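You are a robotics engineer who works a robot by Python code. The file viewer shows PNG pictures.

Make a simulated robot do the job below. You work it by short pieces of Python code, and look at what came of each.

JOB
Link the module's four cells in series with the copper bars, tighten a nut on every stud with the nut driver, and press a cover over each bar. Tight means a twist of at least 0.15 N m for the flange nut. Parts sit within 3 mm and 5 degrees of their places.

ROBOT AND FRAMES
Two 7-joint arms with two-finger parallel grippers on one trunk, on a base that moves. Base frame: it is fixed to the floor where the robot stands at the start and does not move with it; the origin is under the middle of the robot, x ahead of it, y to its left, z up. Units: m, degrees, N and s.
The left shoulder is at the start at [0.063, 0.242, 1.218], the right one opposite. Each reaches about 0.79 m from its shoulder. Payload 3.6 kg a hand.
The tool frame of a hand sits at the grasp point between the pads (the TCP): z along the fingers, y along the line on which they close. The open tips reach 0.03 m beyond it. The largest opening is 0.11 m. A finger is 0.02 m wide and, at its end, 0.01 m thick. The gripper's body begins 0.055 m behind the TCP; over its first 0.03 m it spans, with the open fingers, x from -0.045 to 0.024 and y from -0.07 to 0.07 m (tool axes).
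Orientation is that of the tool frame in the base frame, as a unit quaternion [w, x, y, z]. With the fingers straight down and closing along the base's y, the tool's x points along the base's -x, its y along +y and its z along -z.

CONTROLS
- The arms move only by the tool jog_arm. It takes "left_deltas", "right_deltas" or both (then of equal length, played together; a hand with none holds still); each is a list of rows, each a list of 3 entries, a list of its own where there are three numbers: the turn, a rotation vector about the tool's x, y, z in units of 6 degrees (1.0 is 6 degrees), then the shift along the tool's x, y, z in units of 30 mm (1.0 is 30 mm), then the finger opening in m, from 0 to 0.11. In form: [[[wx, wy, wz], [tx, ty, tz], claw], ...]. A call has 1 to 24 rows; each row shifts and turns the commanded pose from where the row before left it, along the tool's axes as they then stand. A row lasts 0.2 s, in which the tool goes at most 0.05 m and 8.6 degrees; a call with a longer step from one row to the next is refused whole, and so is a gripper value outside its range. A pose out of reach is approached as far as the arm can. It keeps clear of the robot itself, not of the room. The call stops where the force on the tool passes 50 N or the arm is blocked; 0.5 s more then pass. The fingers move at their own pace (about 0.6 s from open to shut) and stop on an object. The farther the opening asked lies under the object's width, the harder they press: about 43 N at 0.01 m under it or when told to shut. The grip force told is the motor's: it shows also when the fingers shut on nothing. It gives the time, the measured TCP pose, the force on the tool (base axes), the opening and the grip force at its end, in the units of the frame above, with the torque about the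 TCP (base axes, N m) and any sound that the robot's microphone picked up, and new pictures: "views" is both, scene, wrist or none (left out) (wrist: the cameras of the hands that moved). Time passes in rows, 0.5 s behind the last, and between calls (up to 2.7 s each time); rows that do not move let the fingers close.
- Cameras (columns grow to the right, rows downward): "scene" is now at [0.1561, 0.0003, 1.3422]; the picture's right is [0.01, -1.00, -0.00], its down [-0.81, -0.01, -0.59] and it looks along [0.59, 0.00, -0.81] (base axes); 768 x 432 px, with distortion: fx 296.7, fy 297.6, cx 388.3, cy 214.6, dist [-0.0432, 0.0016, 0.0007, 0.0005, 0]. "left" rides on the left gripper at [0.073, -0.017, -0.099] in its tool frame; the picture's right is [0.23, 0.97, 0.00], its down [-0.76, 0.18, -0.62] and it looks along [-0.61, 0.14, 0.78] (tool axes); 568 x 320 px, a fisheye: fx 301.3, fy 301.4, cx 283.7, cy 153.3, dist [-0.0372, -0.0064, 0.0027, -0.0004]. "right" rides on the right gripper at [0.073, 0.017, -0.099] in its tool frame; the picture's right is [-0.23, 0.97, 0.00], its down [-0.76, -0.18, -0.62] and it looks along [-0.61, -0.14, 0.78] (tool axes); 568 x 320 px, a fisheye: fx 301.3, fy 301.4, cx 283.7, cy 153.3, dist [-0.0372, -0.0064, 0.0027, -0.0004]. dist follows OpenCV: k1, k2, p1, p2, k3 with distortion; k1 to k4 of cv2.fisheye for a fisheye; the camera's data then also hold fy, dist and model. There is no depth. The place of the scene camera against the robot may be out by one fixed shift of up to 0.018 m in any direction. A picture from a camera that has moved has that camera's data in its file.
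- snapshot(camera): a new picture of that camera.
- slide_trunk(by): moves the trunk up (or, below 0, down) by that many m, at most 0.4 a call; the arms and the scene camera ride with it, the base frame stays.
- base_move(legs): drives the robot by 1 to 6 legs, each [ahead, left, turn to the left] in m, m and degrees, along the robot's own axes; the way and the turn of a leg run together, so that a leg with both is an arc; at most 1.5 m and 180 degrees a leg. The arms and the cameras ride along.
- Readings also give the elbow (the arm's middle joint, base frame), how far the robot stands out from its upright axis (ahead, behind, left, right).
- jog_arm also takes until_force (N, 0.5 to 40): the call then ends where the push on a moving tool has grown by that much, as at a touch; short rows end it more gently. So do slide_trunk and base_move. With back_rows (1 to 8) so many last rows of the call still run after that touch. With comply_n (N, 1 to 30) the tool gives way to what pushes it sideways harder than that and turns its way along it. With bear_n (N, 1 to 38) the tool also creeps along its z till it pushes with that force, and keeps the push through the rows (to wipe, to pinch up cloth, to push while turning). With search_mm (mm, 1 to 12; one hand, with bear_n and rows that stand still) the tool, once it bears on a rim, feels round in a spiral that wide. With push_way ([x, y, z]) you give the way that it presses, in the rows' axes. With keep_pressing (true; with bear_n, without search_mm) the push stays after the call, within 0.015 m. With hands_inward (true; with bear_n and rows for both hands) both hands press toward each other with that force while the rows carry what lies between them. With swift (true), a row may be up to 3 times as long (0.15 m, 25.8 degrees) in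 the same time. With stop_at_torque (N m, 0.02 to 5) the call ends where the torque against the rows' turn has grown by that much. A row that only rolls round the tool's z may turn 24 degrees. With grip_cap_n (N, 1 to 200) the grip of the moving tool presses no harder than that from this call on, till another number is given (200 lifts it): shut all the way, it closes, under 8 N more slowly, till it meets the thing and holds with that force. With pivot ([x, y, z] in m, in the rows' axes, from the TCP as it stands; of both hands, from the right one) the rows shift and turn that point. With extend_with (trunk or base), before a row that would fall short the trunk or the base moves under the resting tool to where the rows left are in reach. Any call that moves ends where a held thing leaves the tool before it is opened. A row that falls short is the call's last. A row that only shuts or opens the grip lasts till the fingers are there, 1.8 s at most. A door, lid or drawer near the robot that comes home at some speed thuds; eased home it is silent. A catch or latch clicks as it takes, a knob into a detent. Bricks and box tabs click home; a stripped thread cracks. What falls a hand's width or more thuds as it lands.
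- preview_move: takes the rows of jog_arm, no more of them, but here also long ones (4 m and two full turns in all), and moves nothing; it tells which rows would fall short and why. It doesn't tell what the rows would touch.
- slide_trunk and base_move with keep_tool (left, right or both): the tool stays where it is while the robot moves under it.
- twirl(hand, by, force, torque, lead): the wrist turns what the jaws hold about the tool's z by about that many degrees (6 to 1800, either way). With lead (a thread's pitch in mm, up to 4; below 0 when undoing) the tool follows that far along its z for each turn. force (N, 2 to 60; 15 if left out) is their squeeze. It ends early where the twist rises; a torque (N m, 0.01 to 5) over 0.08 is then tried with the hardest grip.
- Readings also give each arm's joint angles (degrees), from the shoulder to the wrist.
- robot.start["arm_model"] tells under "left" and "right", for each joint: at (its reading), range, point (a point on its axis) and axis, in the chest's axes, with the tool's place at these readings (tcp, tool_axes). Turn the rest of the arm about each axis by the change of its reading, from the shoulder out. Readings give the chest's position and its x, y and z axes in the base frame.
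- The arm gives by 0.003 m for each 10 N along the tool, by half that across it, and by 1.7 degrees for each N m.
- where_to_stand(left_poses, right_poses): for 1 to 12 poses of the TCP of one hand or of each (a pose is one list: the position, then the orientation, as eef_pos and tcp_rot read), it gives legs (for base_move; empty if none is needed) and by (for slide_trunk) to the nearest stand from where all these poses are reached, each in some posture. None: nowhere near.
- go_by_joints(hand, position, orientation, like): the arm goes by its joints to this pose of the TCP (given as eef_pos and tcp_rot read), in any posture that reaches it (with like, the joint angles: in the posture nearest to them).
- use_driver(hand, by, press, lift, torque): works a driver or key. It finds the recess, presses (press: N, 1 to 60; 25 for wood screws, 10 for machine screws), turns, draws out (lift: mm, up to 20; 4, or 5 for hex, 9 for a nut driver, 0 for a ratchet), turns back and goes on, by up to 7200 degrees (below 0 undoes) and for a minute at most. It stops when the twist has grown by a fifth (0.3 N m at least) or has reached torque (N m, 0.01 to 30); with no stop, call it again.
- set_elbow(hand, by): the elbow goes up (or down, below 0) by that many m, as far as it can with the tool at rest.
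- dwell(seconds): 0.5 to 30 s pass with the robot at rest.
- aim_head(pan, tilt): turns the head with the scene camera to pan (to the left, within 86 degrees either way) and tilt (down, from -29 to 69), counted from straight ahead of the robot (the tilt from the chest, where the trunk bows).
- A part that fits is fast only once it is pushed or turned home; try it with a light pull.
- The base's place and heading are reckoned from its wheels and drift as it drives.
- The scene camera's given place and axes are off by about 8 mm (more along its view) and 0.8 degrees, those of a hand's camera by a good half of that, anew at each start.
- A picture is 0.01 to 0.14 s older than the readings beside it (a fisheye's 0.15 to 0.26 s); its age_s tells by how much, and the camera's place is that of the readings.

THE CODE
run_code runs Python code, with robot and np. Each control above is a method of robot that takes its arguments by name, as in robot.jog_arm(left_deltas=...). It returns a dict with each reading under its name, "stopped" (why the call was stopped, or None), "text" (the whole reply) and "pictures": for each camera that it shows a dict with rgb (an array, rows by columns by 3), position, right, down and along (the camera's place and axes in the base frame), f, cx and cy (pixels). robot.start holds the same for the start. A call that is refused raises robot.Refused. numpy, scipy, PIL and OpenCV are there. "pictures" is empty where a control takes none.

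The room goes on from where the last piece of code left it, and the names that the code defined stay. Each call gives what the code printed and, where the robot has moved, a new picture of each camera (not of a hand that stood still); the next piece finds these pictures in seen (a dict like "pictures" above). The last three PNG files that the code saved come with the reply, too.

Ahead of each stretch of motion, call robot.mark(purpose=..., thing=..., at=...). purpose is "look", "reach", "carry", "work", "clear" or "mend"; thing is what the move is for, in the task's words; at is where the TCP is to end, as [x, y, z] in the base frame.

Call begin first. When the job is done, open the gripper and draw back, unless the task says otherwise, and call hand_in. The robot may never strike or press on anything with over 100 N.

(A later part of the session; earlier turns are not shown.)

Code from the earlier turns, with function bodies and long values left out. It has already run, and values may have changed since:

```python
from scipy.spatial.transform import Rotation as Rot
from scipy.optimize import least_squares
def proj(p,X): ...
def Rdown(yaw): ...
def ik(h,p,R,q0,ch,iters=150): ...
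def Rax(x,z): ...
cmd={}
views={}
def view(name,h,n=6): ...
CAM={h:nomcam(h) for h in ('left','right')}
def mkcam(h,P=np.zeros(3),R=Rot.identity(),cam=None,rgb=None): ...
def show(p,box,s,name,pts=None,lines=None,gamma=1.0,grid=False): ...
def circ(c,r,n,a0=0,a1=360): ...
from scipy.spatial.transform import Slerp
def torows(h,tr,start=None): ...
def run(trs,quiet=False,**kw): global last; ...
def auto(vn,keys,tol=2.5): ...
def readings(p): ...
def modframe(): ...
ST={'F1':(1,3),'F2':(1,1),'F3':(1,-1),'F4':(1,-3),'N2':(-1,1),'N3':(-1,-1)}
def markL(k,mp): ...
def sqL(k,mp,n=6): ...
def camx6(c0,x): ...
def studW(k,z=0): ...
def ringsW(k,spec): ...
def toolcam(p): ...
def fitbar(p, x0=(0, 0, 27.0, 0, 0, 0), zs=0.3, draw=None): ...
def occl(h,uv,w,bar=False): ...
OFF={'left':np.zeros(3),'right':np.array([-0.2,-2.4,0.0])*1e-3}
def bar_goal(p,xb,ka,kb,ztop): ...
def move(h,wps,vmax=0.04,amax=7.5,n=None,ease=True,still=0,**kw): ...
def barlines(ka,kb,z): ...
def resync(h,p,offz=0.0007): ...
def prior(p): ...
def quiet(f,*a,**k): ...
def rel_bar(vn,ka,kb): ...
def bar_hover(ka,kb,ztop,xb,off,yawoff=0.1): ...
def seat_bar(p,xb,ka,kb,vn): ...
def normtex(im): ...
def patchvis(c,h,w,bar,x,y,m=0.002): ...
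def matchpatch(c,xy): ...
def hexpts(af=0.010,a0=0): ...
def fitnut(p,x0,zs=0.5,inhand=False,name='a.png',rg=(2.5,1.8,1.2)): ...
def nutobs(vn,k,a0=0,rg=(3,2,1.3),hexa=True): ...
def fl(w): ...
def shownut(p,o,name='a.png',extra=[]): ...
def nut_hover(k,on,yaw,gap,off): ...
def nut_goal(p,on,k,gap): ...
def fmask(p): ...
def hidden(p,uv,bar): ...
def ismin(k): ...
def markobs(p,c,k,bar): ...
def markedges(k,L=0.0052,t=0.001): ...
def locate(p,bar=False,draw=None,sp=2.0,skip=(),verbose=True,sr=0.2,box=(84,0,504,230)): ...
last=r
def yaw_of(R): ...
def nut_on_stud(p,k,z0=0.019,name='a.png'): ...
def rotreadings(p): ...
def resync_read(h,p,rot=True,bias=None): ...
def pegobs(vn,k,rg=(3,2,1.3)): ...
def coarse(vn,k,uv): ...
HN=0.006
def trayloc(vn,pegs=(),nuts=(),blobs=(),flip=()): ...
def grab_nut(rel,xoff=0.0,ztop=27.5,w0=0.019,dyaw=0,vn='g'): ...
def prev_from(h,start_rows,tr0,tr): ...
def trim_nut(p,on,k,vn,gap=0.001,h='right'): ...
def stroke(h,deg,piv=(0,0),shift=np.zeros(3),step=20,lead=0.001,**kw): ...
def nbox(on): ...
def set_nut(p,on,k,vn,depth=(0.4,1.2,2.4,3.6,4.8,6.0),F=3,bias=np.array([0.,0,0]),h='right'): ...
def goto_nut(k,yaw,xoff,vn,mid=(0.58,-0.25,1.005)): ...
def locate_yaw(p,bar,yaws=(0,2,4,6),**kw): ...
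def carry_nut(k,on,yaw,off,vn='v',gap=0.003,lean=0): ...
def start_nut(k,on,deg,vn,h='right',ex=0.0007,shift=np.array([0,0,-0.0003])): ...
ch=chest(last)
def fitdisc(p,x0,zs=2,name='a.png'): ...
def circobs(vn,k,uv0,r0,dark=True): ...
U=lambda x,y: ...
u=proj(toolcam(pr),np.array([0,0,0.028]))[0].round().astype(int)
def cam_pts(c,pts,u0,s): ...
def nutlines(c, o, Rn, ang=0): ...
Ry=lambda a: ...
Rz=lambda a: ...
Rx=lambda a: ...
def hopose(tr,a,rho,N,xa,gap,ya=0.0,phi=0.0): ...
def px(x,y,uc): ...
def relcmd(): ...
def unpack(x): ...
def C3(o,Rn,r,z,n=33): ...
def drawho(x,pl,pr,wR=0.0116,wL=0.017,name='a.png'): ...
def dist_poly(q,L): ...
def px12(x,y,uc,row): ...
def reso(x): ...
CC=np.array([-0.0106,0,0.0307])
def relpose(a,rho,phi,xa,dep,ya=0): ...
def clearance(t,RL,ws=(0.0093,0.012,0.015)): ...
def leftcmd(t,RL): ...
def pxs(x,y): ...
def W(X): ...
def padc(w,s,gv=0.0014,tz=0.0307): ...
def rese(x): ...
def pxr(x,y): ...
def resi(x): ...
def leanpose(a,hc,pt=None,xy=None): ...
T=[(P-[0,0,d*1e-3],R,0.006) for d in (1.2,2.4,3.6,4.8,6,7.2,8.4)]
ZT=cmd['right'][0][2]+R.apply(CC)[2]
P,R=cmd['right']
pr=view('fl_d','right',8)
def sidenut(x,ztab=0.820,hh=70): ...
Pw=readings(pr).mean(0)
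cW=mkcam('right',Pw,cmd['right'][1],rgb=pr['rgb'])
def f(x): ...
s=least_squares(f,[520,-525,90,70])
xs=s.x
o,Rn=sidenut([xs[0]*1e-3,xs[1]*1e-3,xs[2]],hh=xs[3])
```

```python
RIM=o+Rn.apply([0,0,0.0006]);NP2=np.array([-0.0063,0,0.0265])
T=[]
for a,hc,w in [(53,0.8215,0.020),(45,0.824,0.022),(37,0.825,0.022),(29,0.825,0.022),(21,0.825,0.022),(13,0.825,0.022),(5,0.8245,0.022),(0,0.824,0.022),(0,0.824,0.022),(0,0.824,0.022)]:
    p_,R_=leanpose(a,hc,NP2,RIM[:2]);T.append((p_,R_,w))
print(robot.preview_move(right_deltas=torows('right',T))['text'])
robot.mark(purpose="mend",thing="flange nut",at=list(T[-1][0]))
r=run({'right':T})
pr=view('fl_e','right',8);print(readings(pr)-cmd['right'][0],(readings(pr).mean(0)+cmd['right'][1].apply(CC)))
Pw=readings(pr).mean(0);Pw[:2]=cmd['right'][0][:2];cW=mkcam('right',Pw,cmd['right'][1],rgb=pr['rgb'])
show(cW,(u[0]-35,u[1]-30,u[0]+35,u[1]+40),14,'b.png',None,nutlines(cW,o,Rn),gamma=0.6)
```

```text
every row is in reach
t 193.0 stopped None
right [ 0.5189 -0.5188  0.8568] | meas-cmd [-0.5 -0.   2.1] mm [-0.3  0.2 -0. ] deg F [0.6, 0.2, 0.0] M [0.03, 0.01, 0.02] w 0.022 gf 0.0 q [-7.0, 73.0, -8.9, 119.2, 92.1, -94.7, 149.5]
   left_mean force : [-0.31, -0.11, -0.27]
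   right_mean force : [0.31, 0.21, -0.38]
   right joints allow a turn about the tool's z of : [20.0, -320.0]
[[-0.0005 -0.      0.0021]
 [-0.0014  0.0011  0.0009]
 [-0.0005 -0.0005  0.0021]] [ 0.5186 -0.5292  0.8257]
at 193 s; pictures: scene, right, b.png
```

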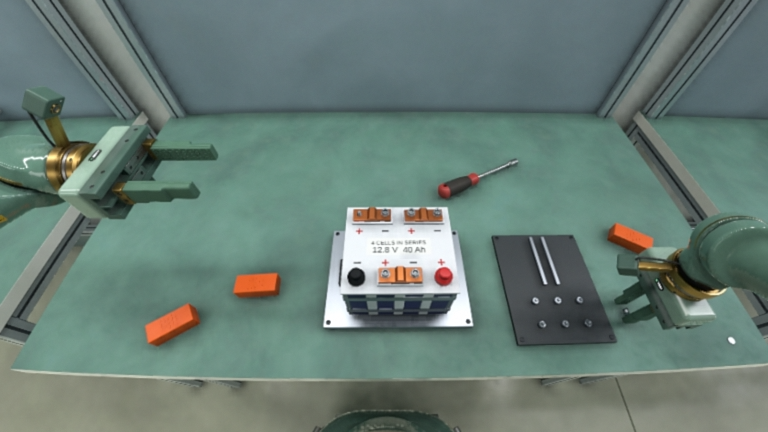

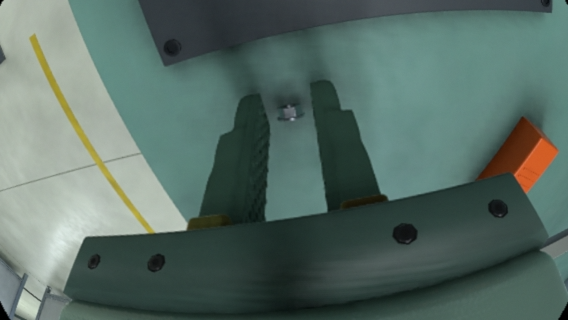

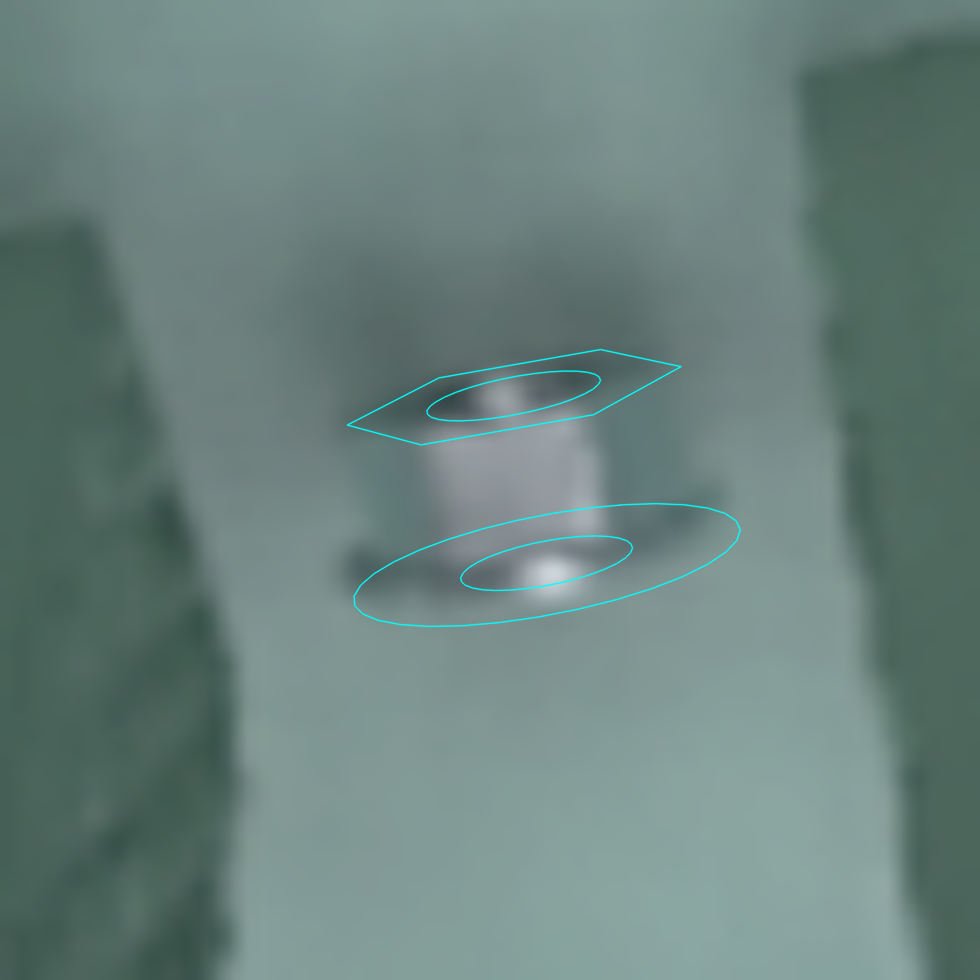

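```python
P,R=cmd['right'];G=P+[-0.0002,0.0004,-0.004]
robot.mark(purpose="reach",thing="flange nut",at=list(G))
r=run({'right':[(G,R,0.018),(G,R,0.018),(G,R,0.007),(G,R,0.007)]})
pr=view('fl_f','right',4);show(pr,(u[0]-35,u[1]-25,u[0]+35,u[1]+45),12,'a.png',gamma=0.6)
if 0.011<r['right_grip_width']<0.0138 and r['right_finger_force']>12:
    T=[]
    for a,hc in [(3,0.8225),(11,0.8235),(19,0.8235),(27,0.823),(35,0.8225),(43,0.822),(51,0.821),(57,0.8195),(57,0.8178),(57,0.8175),(57,0.8175)]:
        p_,R_=leanpose(a,hc,NP2,RIM[:2]);T.append((p_,R_,0.007))
    robot.mark(purpose="mend",thing="flange nut",at=list(T[-1][0]))
    r=run({'right':T})
    pr=view('fl_g','right',6);print((readings(pr).mean(0)+cmd['right'][1].apply(CC)))
    show(pr,(u[0]-35,u[1]-25,u[0]+35,u[1]+45),12,'b.png',gamma=0.6)
```

```text
t 194.0 stopped None
right [ 0.5187 -0.5204  0.8522] | meas-cmd [-0.5 -2.   1.5] mm [-0.3  0.3 -0. ] deg F [0.3, 0.0, 0.1] M [0.0, -0.01, 0.01] w 0.0124 gf 21.1 q [-6.9, 72.4, -9.3, 118.8, 91.5, -94.6, 149.2]
   left_mean force : [-0.1, 0.19, 0.06]
   right_mean force : [0.3, -0.05, 0.23]
   right joints allow a turn about the tool's z of : [20.0, -320.0]
t 196.5 stopped None
right [ 0.5194 -0.5459  0.8461] | meas-cmd [-0. -2.  3.] mm [-0.2  0.4  0.1] deg F [-0.2, 0.1, 0.8] M [-0.01, 0.02, 0.02] w 0.0124 gf 20.8 q [-1.2, 61.5, -5.5, 72.8, 155.1, -108.9, 100.8]
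   right joints allow a turn about the tool's z of : [80.0, -310.0]
[ 0.5192 -0.5251  0.8202]
at 196 s; pictures: scene, right, a.png, b.png
```

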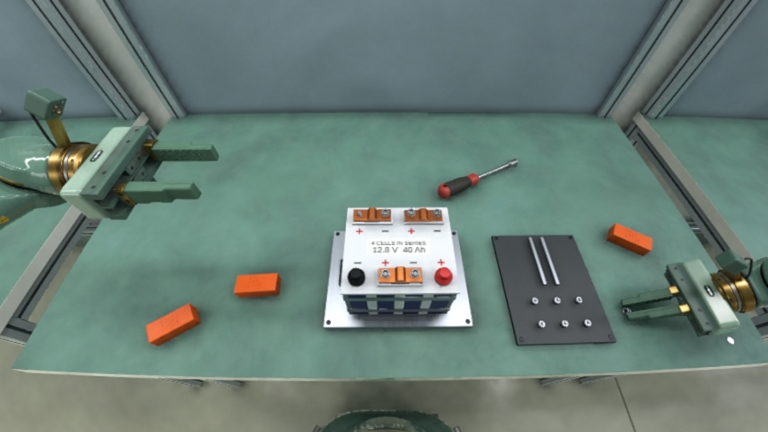

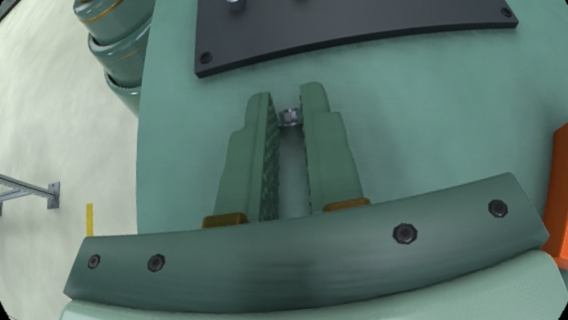

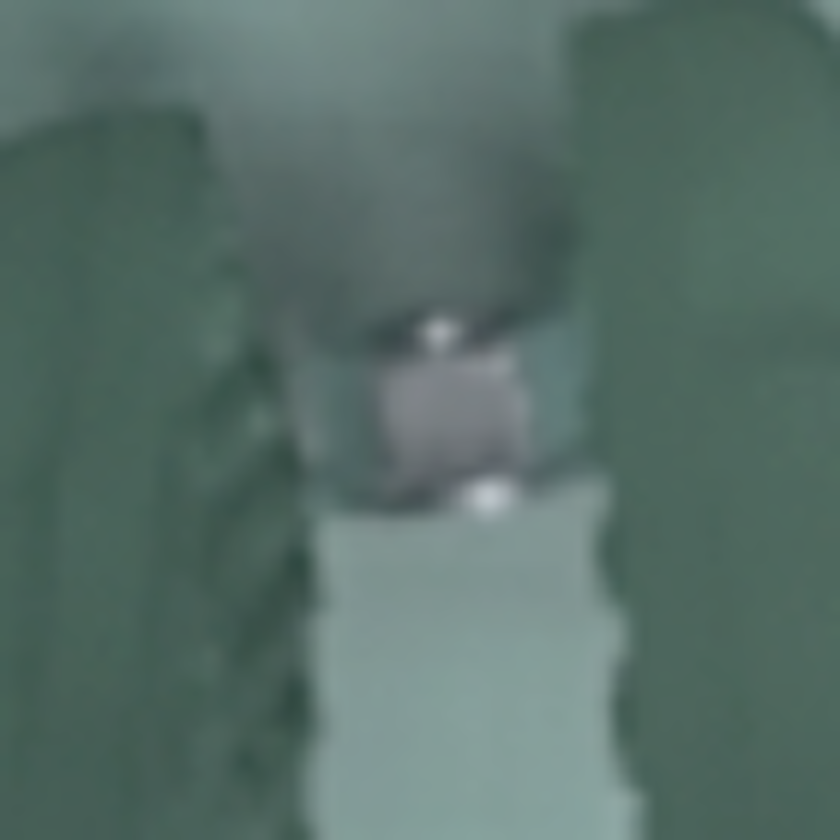

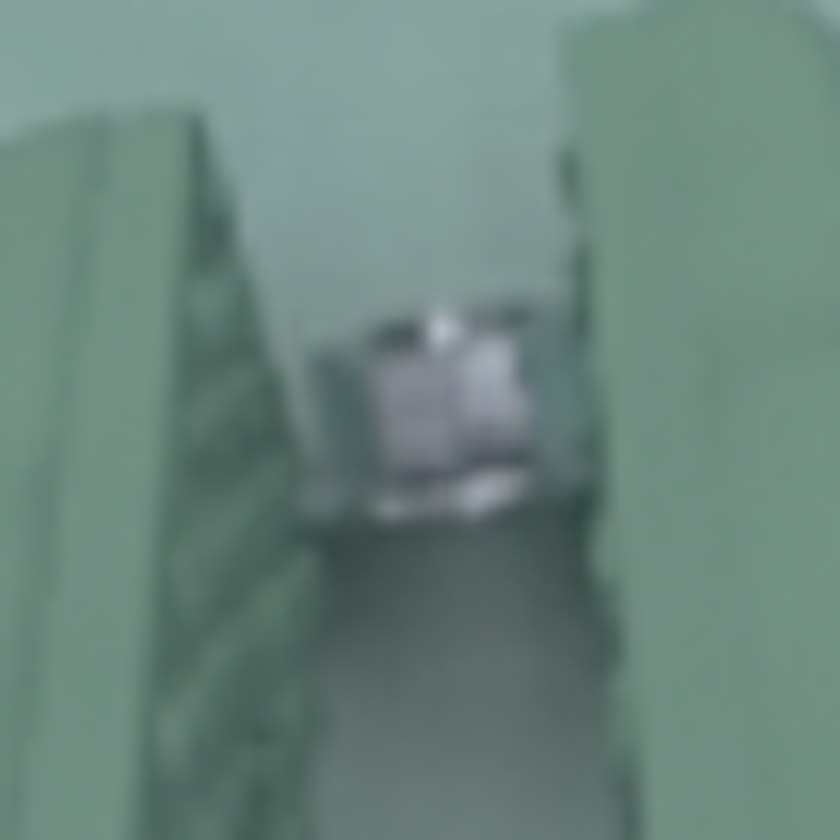

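```python
P,R=cmd['right']
r=run({'right':[(P,R,0.019)]*3})
pr=view('fl_h','right',8)
show(pr,(u[0]-35,u[1]-22,u[0]+35,u[1]+48),14,'b.png',gamma=0.6)
```

```text
t 197.4 stopped None
right [ 0.5197 -0.5459  0.8457] | meas-cmd [ 0.3 -2.   2.6] mm [-0.1  0.5  0.2] deg F [-0.1, 0.9, -0.1] M [-0.04, 0.02, 0.03] w 0.0184 gf 0.1 q [-1.1, 61.5, -5.6, 72.7, 155.0, -108.9, 100.8]
   left_mean force : [-0.09, 0.38, -0.13]
   right_mean force : [-0.17, -0.12, 0.4]
   right joints allow a turn about the tool's z of : [80.0, -310.0]
at 197 s; pictures: scene, right, b.png
```

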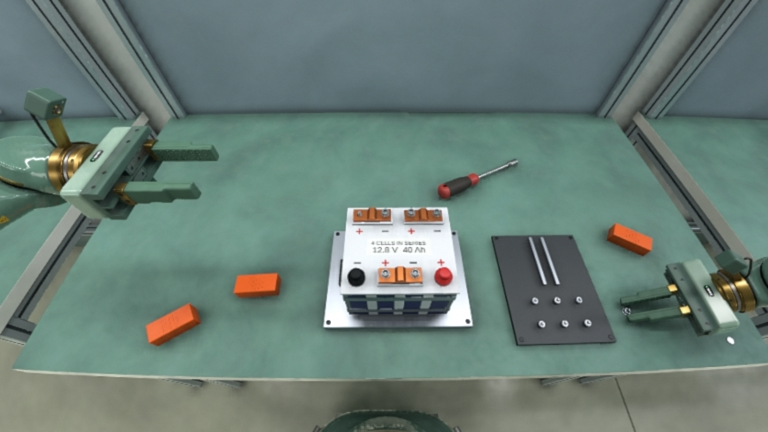

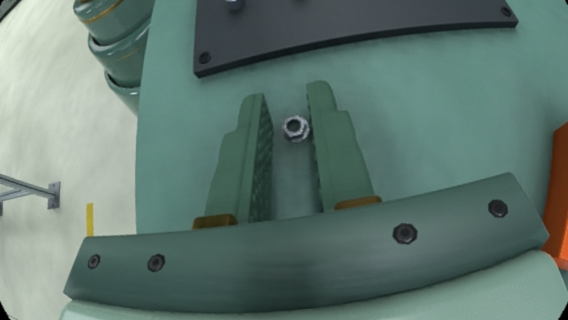

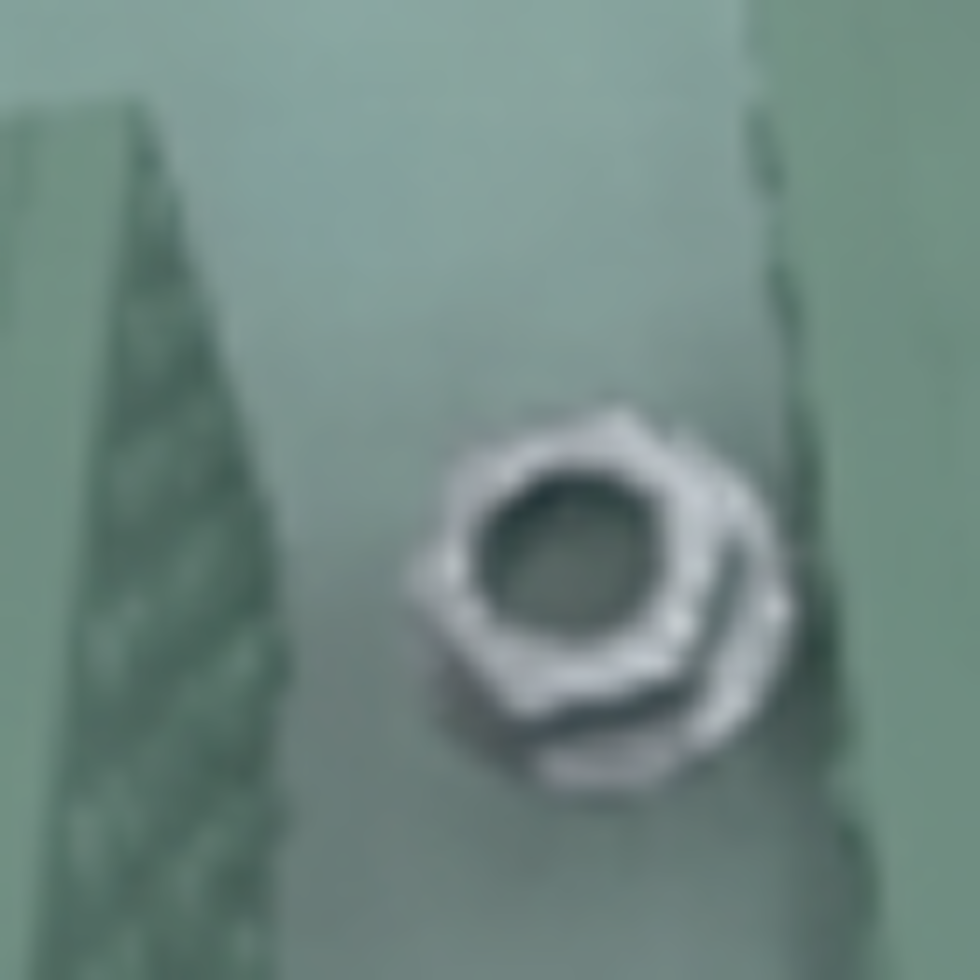

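```python
Pw=readings(pr).mean(0);Pw[:2]=cmd['right'][0][:2];cW=mkcam('right',Pw,cmd['right'][1],rgb=pr['rgb'])
def f(x):
    H=np.array([x[0]*1e-3,x[1]*1e-3,0.826])+hexpts(0.010,x[2])
    return np.concatenate([(proj(cW,H[i])[0]-pxr(*q)) for i,q in enumerate([(725,530),(620,408),(470,468),(410,582),(520,716),(680,682)])])
s=least_squares(f,[522,-528,0]);print(s.x.round(2),s.fun.round(1))
N6=np.array([s.x[0]*1e-3,s.x[1]*1e-3,0.826]);yw=-60+s.x[2]
Rg=Rdown(yw);H=N6-Rg.apply([-0.0004,0,0.0277+0.013])-[0,0,0.0015]
P,R=cmd['right'];sl=Slerp([0,1],Rot.concatenate([R,Rg]))
c0=P+R.apply([0,0,0.03]);c1=H+Rg.apply([0,0,0.03])
T=[(P+[0.0012,0,0.004],R,0.024)]
for f_,dz in [(0.1,0.010),(0.23,0.012),(0.36,0.011),(0.49,0.009),(0.62,0.007),(0.75,0.005),(0.88,0.002),(1,0),(1,0),(1,0)]:
    R_=sl(f_);T.append((c0+(c1-c0)*f_+[0,0,dz]-R_.apply([0,0,0.03]),R_,0.024 if f_<0.8 else 0.019))
robot.mark(purpose="reach",thing="flange nut",at=list(H-[0,0,0.013]))
r=run({'right':T})
pr=view('n7a','right',8);print(readings(pr)-cmd['right'][0])
x=fitnut(pr,(-0.4,0,40.7,0),zs=0.7)
```

```text
[ 519.92 -528.1     2.15] [ 1.  -0.4  0.6  0.2 -0.6 -1.4 -0.6  1.4 -0.6  0.2  0.2 -0.1]
t 199.7 stopped None
right [ 0.5193 -0.5294  0.8668] | meas-cmd [-0.4 -1.6  1.6] mm [-0.1  0.3  0.1] deg F [0.0, -0.4, 0.7] M [0.02, 0.0, 0.02] w 0.0184 gf 0.0 q [-10.8, 72.5, -3.0, 118.9, 94.1, -96.7, 115.8]
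   left_mean force : [-0.25, 0.17, -0.1]
   right_mean force : [0.23, -0.27, -0.2]
   right joints allow a turn about the tool's z of : [50.0, -290.0]
[[-0.0004 -0.0016  0.0016]
 [-0.0004 -0.0009  0.0019]
 [-0.0014 -0.0007  0.0011]]
nut [-4.47 -0.26 46.37 -1.34  3.4 ] n 46 rms 0.27
at 200 s; pictures: scene, right, a.png
```

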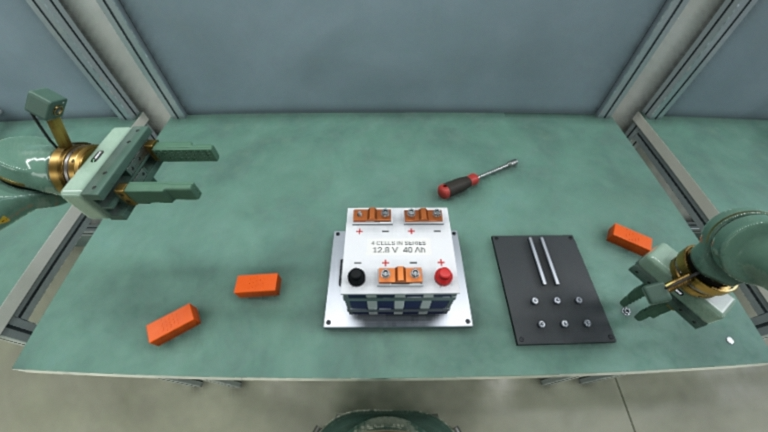

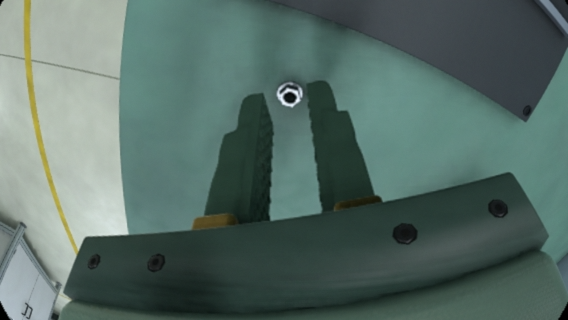

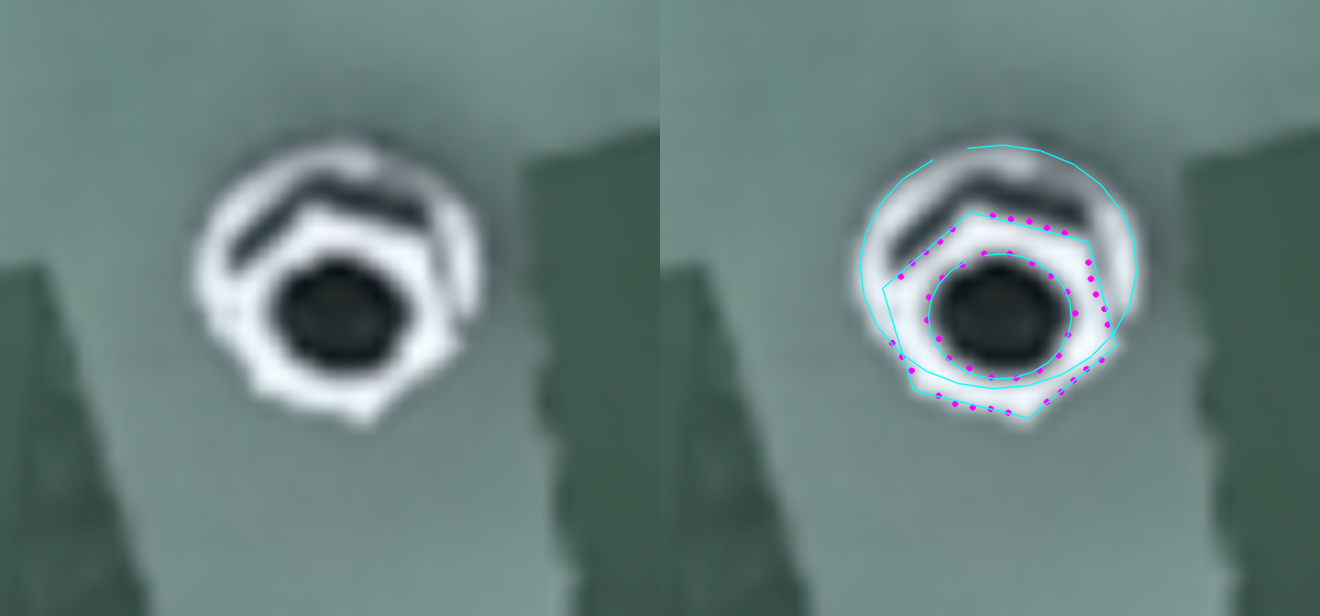

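```python
cam0=CAM['right'][0]*1e3;rel=cam0+(x[:3]-cam0)*(40.9-cam0[2])/(x[2]-cam0[2]);print(rel)
robot.mark(purpose="reach",thing="flange nut",at=list(cmd['right'][0]-[0,0,0.013]))
p=grab_nut(rel,xoff=-0.5,ztop=27.6,dyaw=-1.3,vn='n7g')
shownut(p,np.array([-0.5,0,27.6])*1e-3)
```

```text
[-1.6007  0.2951 40.9   ]
t 201.4 stopped None
right [ 0.5202 -0.5305  0.8527] | meas-cmd [-0.3 -2.   0.8] mm [-0.1  0.2  0.2] deg F [-0.2, 0.4, -1.1] M [0.01, 0.0, 0.01] w 0.0092 gf 25.8 q [-9.1, 70.3, -5.3, 117.1, 92.0, -96.5, 113.2]
   left_mean force : [0.06, -0.21, 0.07]
   right_mean force : [0.45, -0.24, 0.13]
   right joints allow a turn about the tool's z of : [50.0, -280.0]
at 201 s; pictures: scene, right, a.png
```

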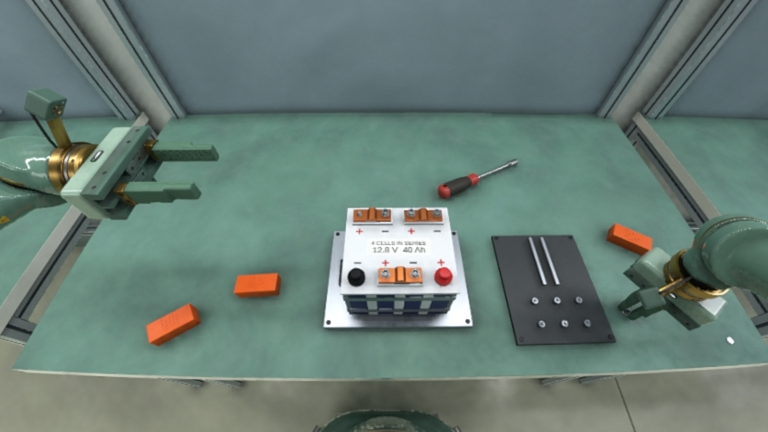

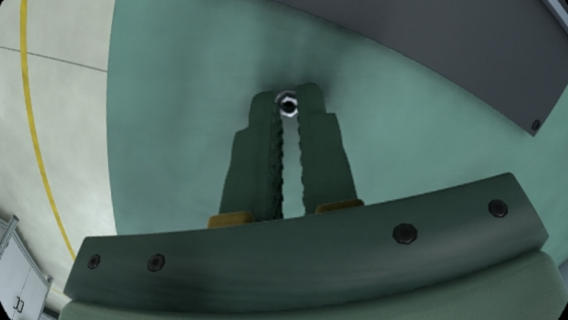

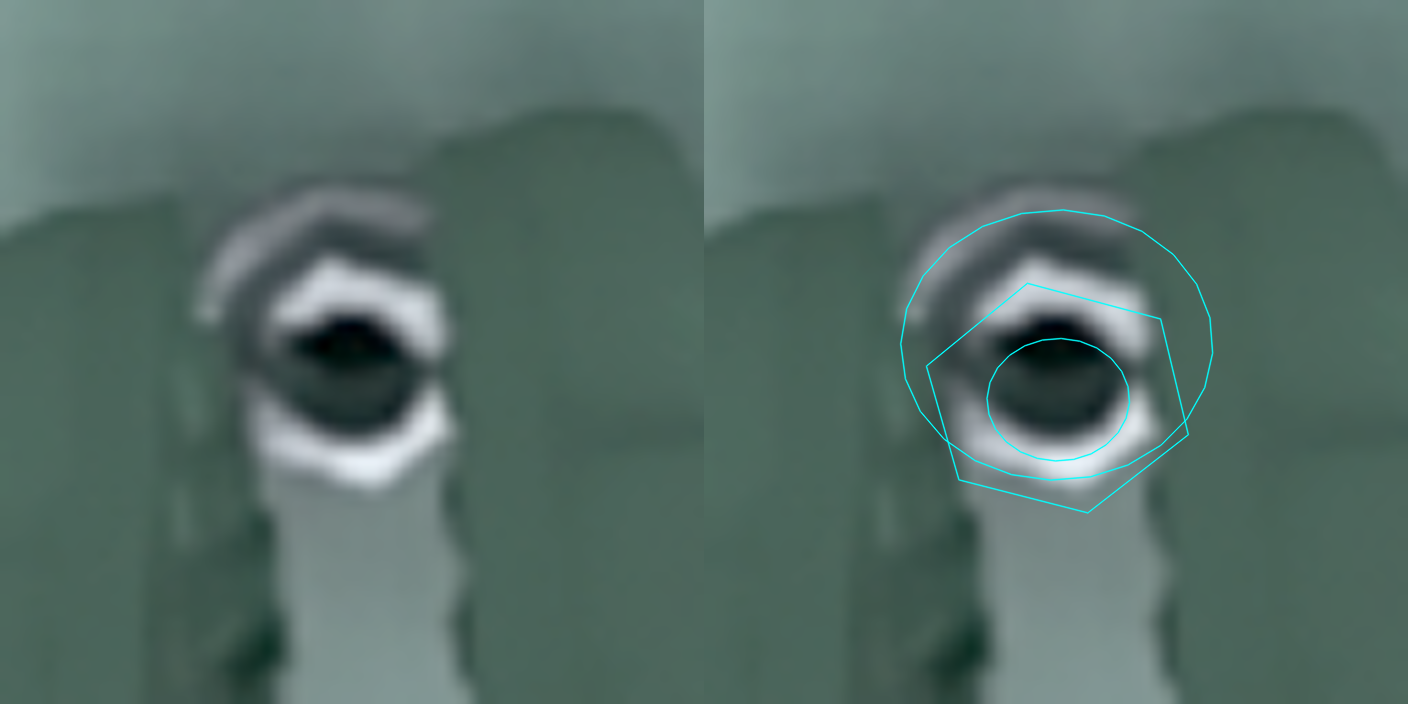

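```python
print(readings(p))
x=fitnut(p,(1.0,0,26.9,0),zs=0.05,inhand=True)
rel=cam0+(x[:3]-cam0)*(27.0-cam0[2])/(x[2]-cam0[2]);on=np.array([rel[0],0,27.0])*1e-3;print(rel)
for k in ['n4a','n4b','n4c','n4d','n4e','n3b','n3c','n5c','n5d','n5e']:
    if k in views: print(k,round(yaw_of(views[k]['cmd'][1])),views[k]['cmd'][0].round(4),((views[k]['loc'][0]-views[k]['cmd'][0])*1e3).round(1) if 'loc' in views[k] else '')
print(list(views.keys())[-70:-30]);print(list(ST.keys()),OFF,HN)
q=last['right_joint angles']
for yw in (-59,0,60,120,150,180,200):
    Ph,Rh=nut_hover('F1',on,yw,0.003,np.zeros(3));q,e,el=ik('right',Ph,Rh,q,ch);print(yw,q.round(),round(e,5))
```

```text
[[ 0.5202 -0.5305  0.8527]
 [ 0.5214 -0.5287  0.8518]
 [ 0.5195 -0.5292  0.853 ]]
nut [ 1.01  0.23 26.9  10.87  3.31] n 27 rms 0.4
[ 0.9498  0.2207 27.    ]
n4a 120 [ 0.491  -0.3425  0.8777] 
n4c -125 [ 0.5329 -0.1031  0.9891] [ 1.2 -0.8  0.1]
n4d -125 [ 0.5324 -0.1024  0.9826] [ 1.1 -1.   0.3]
n4e -5 [ 0.5414 -0.0985  0.9815] [ 0.6 -1.   1.2]
n3c -125 [ 0.5346 -0.1433  0.9902] [ 0.4 -0.7  0.3]
n5c -160 [ 0.6414 -0.0985  0.9896] [ 1.1 -0.8 -0.7]
n5d -160 [ 0.6421 -0.0973  0.9836] [ 0.9 -0.8  0.6]
n5e -40 [ 0.6422 -0.0973  0.9825] [-0.2 -0.6  0.5]
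['n2g', 'n2c', 'n2d', 'n2e', 'n2f', 'n5a', 'n5g', 'n5c', 'n5d', 'n5e', 'n3a', 'n3g', 'n3c', 'n3d', 'n3e', 'n4a', 'n4g', 'n4c', 'n4d', 'n4e', 'n6a', 'n6g', 'h1r', 'h1l', 'h1s', 'h2l', 'h2r', 'h2s', 'h3l', 'h3r', 'h3s', 'h4l', 'h4r', 'h4s', 'hoL_a', 'hoR_a', 'hoS_a', 'hoL_b', 'hoR_b', 'hoS_b']
['F1', 'F2', 'F3', 'F4', 'N2', 'N3'] {'left': array([0.0003, 0.0008, 0.0007]), 'right': array([ 0.0006, -0.001 ,  0.0012])} 0.006
-59 [ 103.    2. -105.   85.  124.  -90.  167.] 8e-05
0 [  95.    4.  -96.   85.  120. -101.  113.] 0.0
60 [  88.    4.  -87.   85.  118. -112.   57.] 0.0
120 [  81.    3.  -79.   85.  116. -123.    2.] 0.0
150 [  78.    2.  -75.   86.  115. -128.  -26.] 5e-05
180 [  74.    1.  -70.   86.  115. -135.  -53.] 4e-05
200 [  72.    0.  -67.   86.  115. -139.  -71.] 9e-05
at 201 s; pictures: a.png
```

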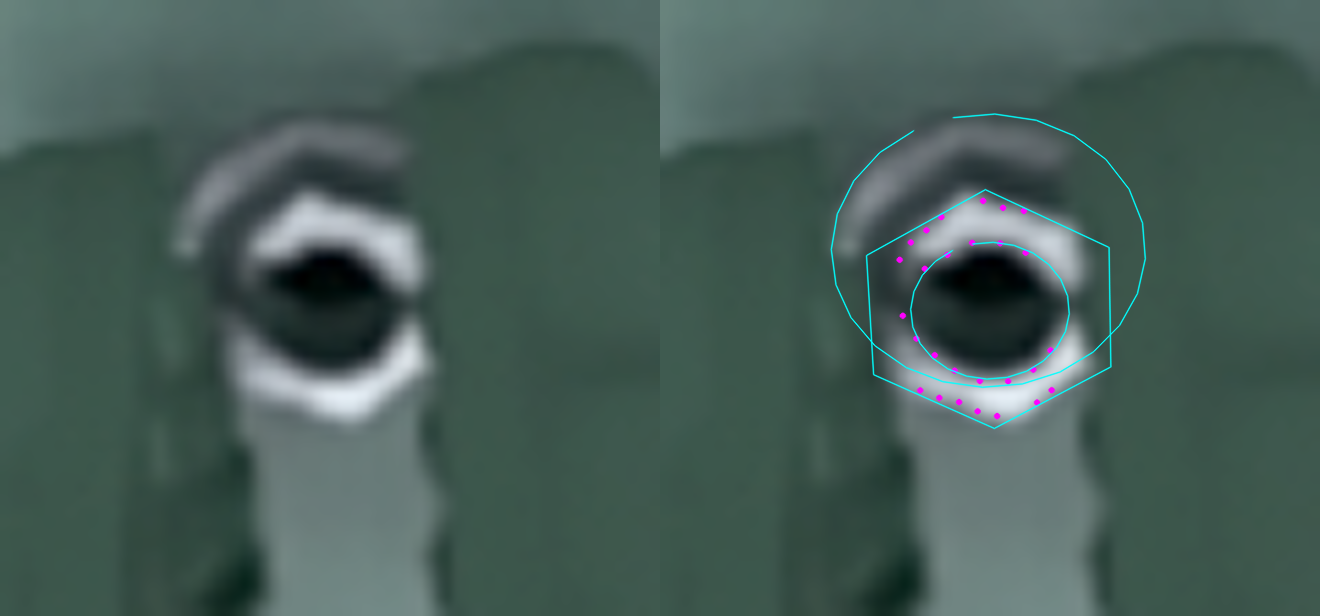

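```python
off=np.array([0.0011,-0.0008,0.0]);k='F1';yaw=180;gap=0.003
P,R=cmd['right'];Ph,Rh=nut_hover(k,on,yaw,gap,off);y0=yaw_of(R)
robot.mark(purpose="carry",thing="flange nut",at=list(Ph-[0,0,0.005]))
Y=lambda f:Rdown(y0+f*(yaw-y0))
move('right',[(P+[0,0,0.025],Y(0.02)),(np.array([0.545,-0.46,0.965]),Y(0.27)),(np.array([0.60,-0.27,1.02]),Y(0.58)),(Ph+[-0.003,-0.02,0.022],Y(0.93)),(Ph,Rh)],amax=8.3,still=2)
p=view('n7c','right');OFF['right']=off.copy();locate(p,nbox(on),'b.png');nut_goal(p,on,k,gap)
Pl,Rl=p['loc'];st=[proj(toolcam(p),Rl.inv().apply(L-Pl)) for L in ringsW(k,[(0.0185,0.003),(0.011,0.003)])]
shownut(p,on,'a.png',st+[proj(toolcam(p),circ(on+[0,0,0.006],0.003,24)[0])])
pl=view('n7L','left');ulf=proj(pl,studW('F1',0.02))[0].round().astype(int);show(pl,(ulf[0]-30,ulf[1]-30,ulf[0]+30,ulf[1]+30),14,'c.png',gamma=0.7)
```

```text
t 208.5 stopped None
right [ 0.6398 -0.0559  0.9905] | meas-cmd [-0.2 -0.2  1.2] mm [0.  0.1 0. ] deg F [0.0, 0.8, -0.9] M [0.02, -0.05, 0.05] w 0.0092 gf 25.8 q [72.4, 0.2, -66.8, 86.5, 117.3, -141.0, -48.9]
   left_mean force : [-0.17, -0.1, 0.14]
   right_mean force : [0.07, 0.44, -0.08]
   right joints allow a turn about the tool's z of : [280.0, -130.0]
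loc [ 1.19 -1.4   2.74 -0.32  0.27 -0.03] sd [0.24 0.22 0.41 0.15 0.15 0.09] marks 5 label 10 rms 0.14 edges 17 0.15
shift [ 0.06  0.79 -2.73]
at 209 s; pictures: scene, right, b.png, a.png, c.png
```

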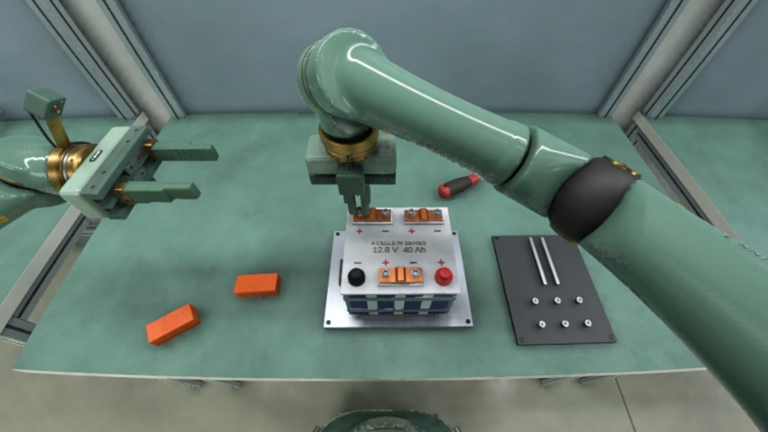

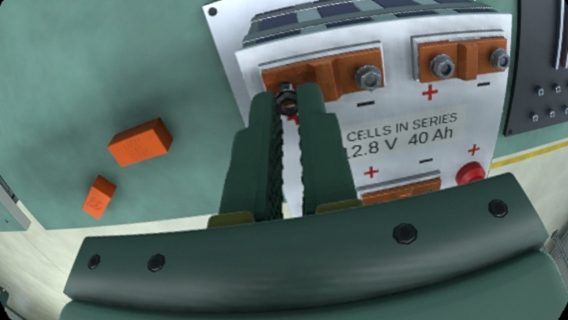

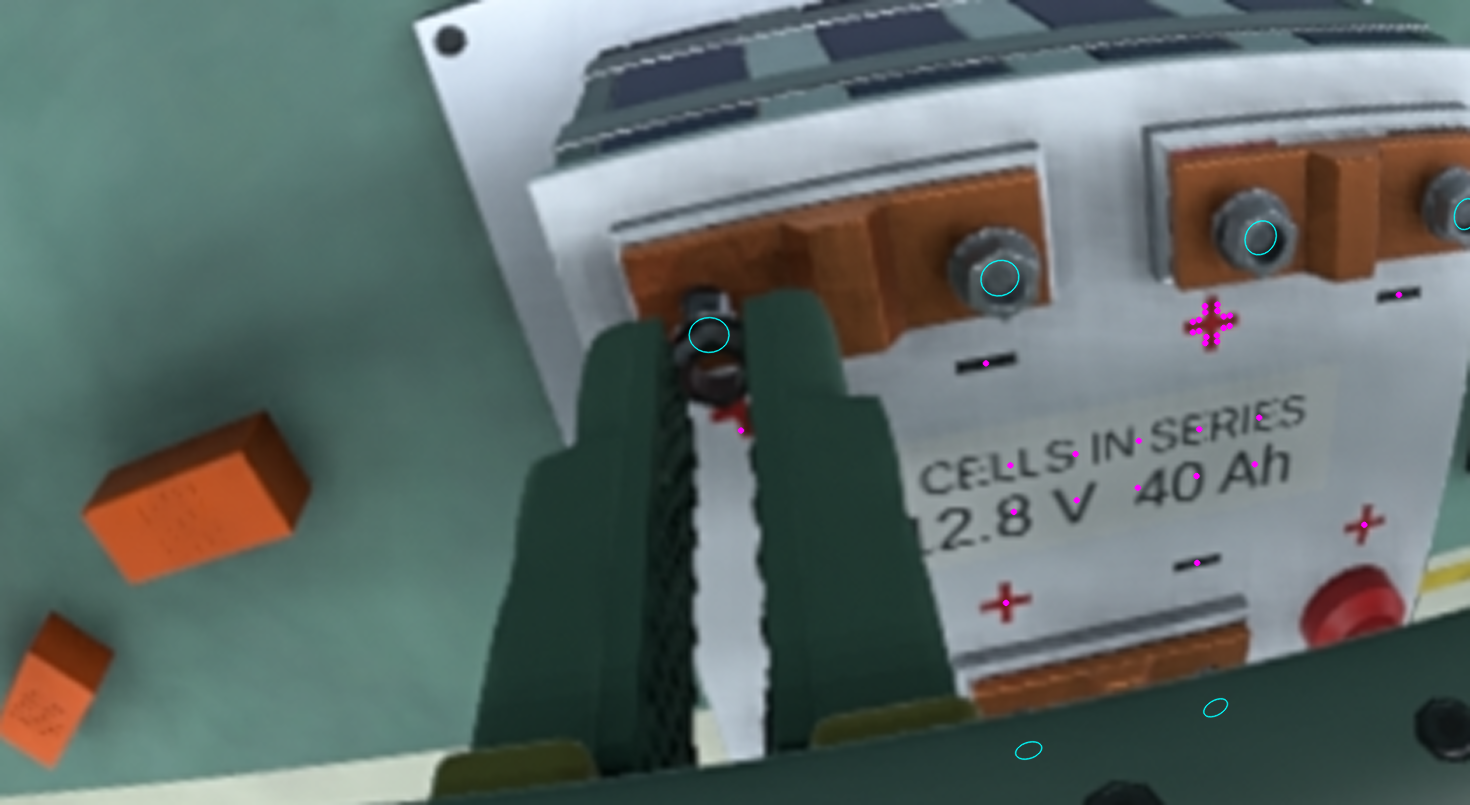

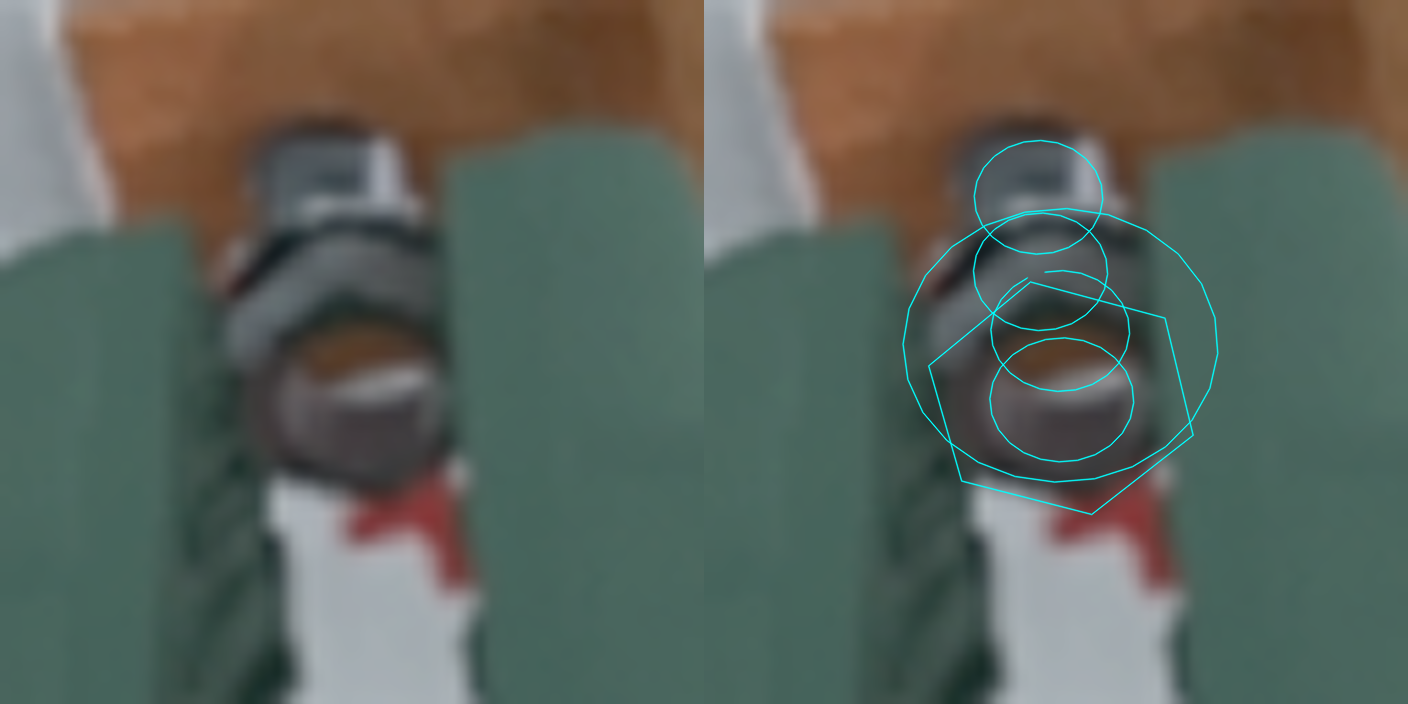

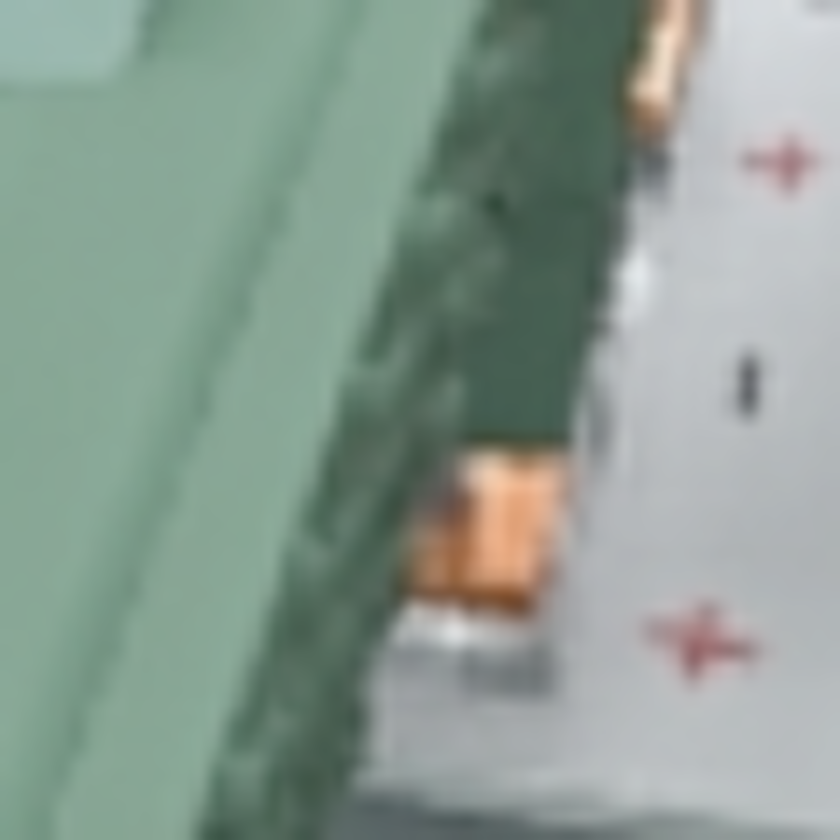

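```python
q=set_nut(p,on,'F1','n7d',depth=(0.0,1.2,2.4,3.6,4.8,6.0))
```

```text
shift [ 0.06  0.79 -3.73]
t 210.1 stopped stopped in row 5 (right hand): the force on the tool changed by as much as was asked; the commanded pose now lies on the row's line, as far along as the tool got
right [ 0.6415 -0.0555  0.9829] | meas-cmd [ 1.5 -0.6  3.3] mm [-0.  -0.  -0.1] deg F [2.0, 0.2, -0.6] M [0.02, -0.04, 0.01] w 0.0092 gf 25.3 q [71.5, 0.1, -66.8, 86.4, 115.9, -140.6, -49.5]
   right joints allow a turn about the tool's z of : [280.0, -130.0]
   stopped in row 5 (right hand) : the force on the tool changed by as much as was asked; the commanded pose now lies on the row's line, as far along as the tool got
loc [ 1.61 -1.49  5.86 -0.18  0.12  0.02] sd [0.22 0.2  0.36 0.14 0.13 0.09] marks 5 label 10 rms 0.13 edges 20 0.15
shift [-0.51  0.    0.88]
readings-loc [[-0.2, 0.9, -2.5], [-1.5, 1.5, -1.2], [-1.5, 0.8, -1.0]]
at 210 s; pictures: scene, right, left, b.png, a.png
```

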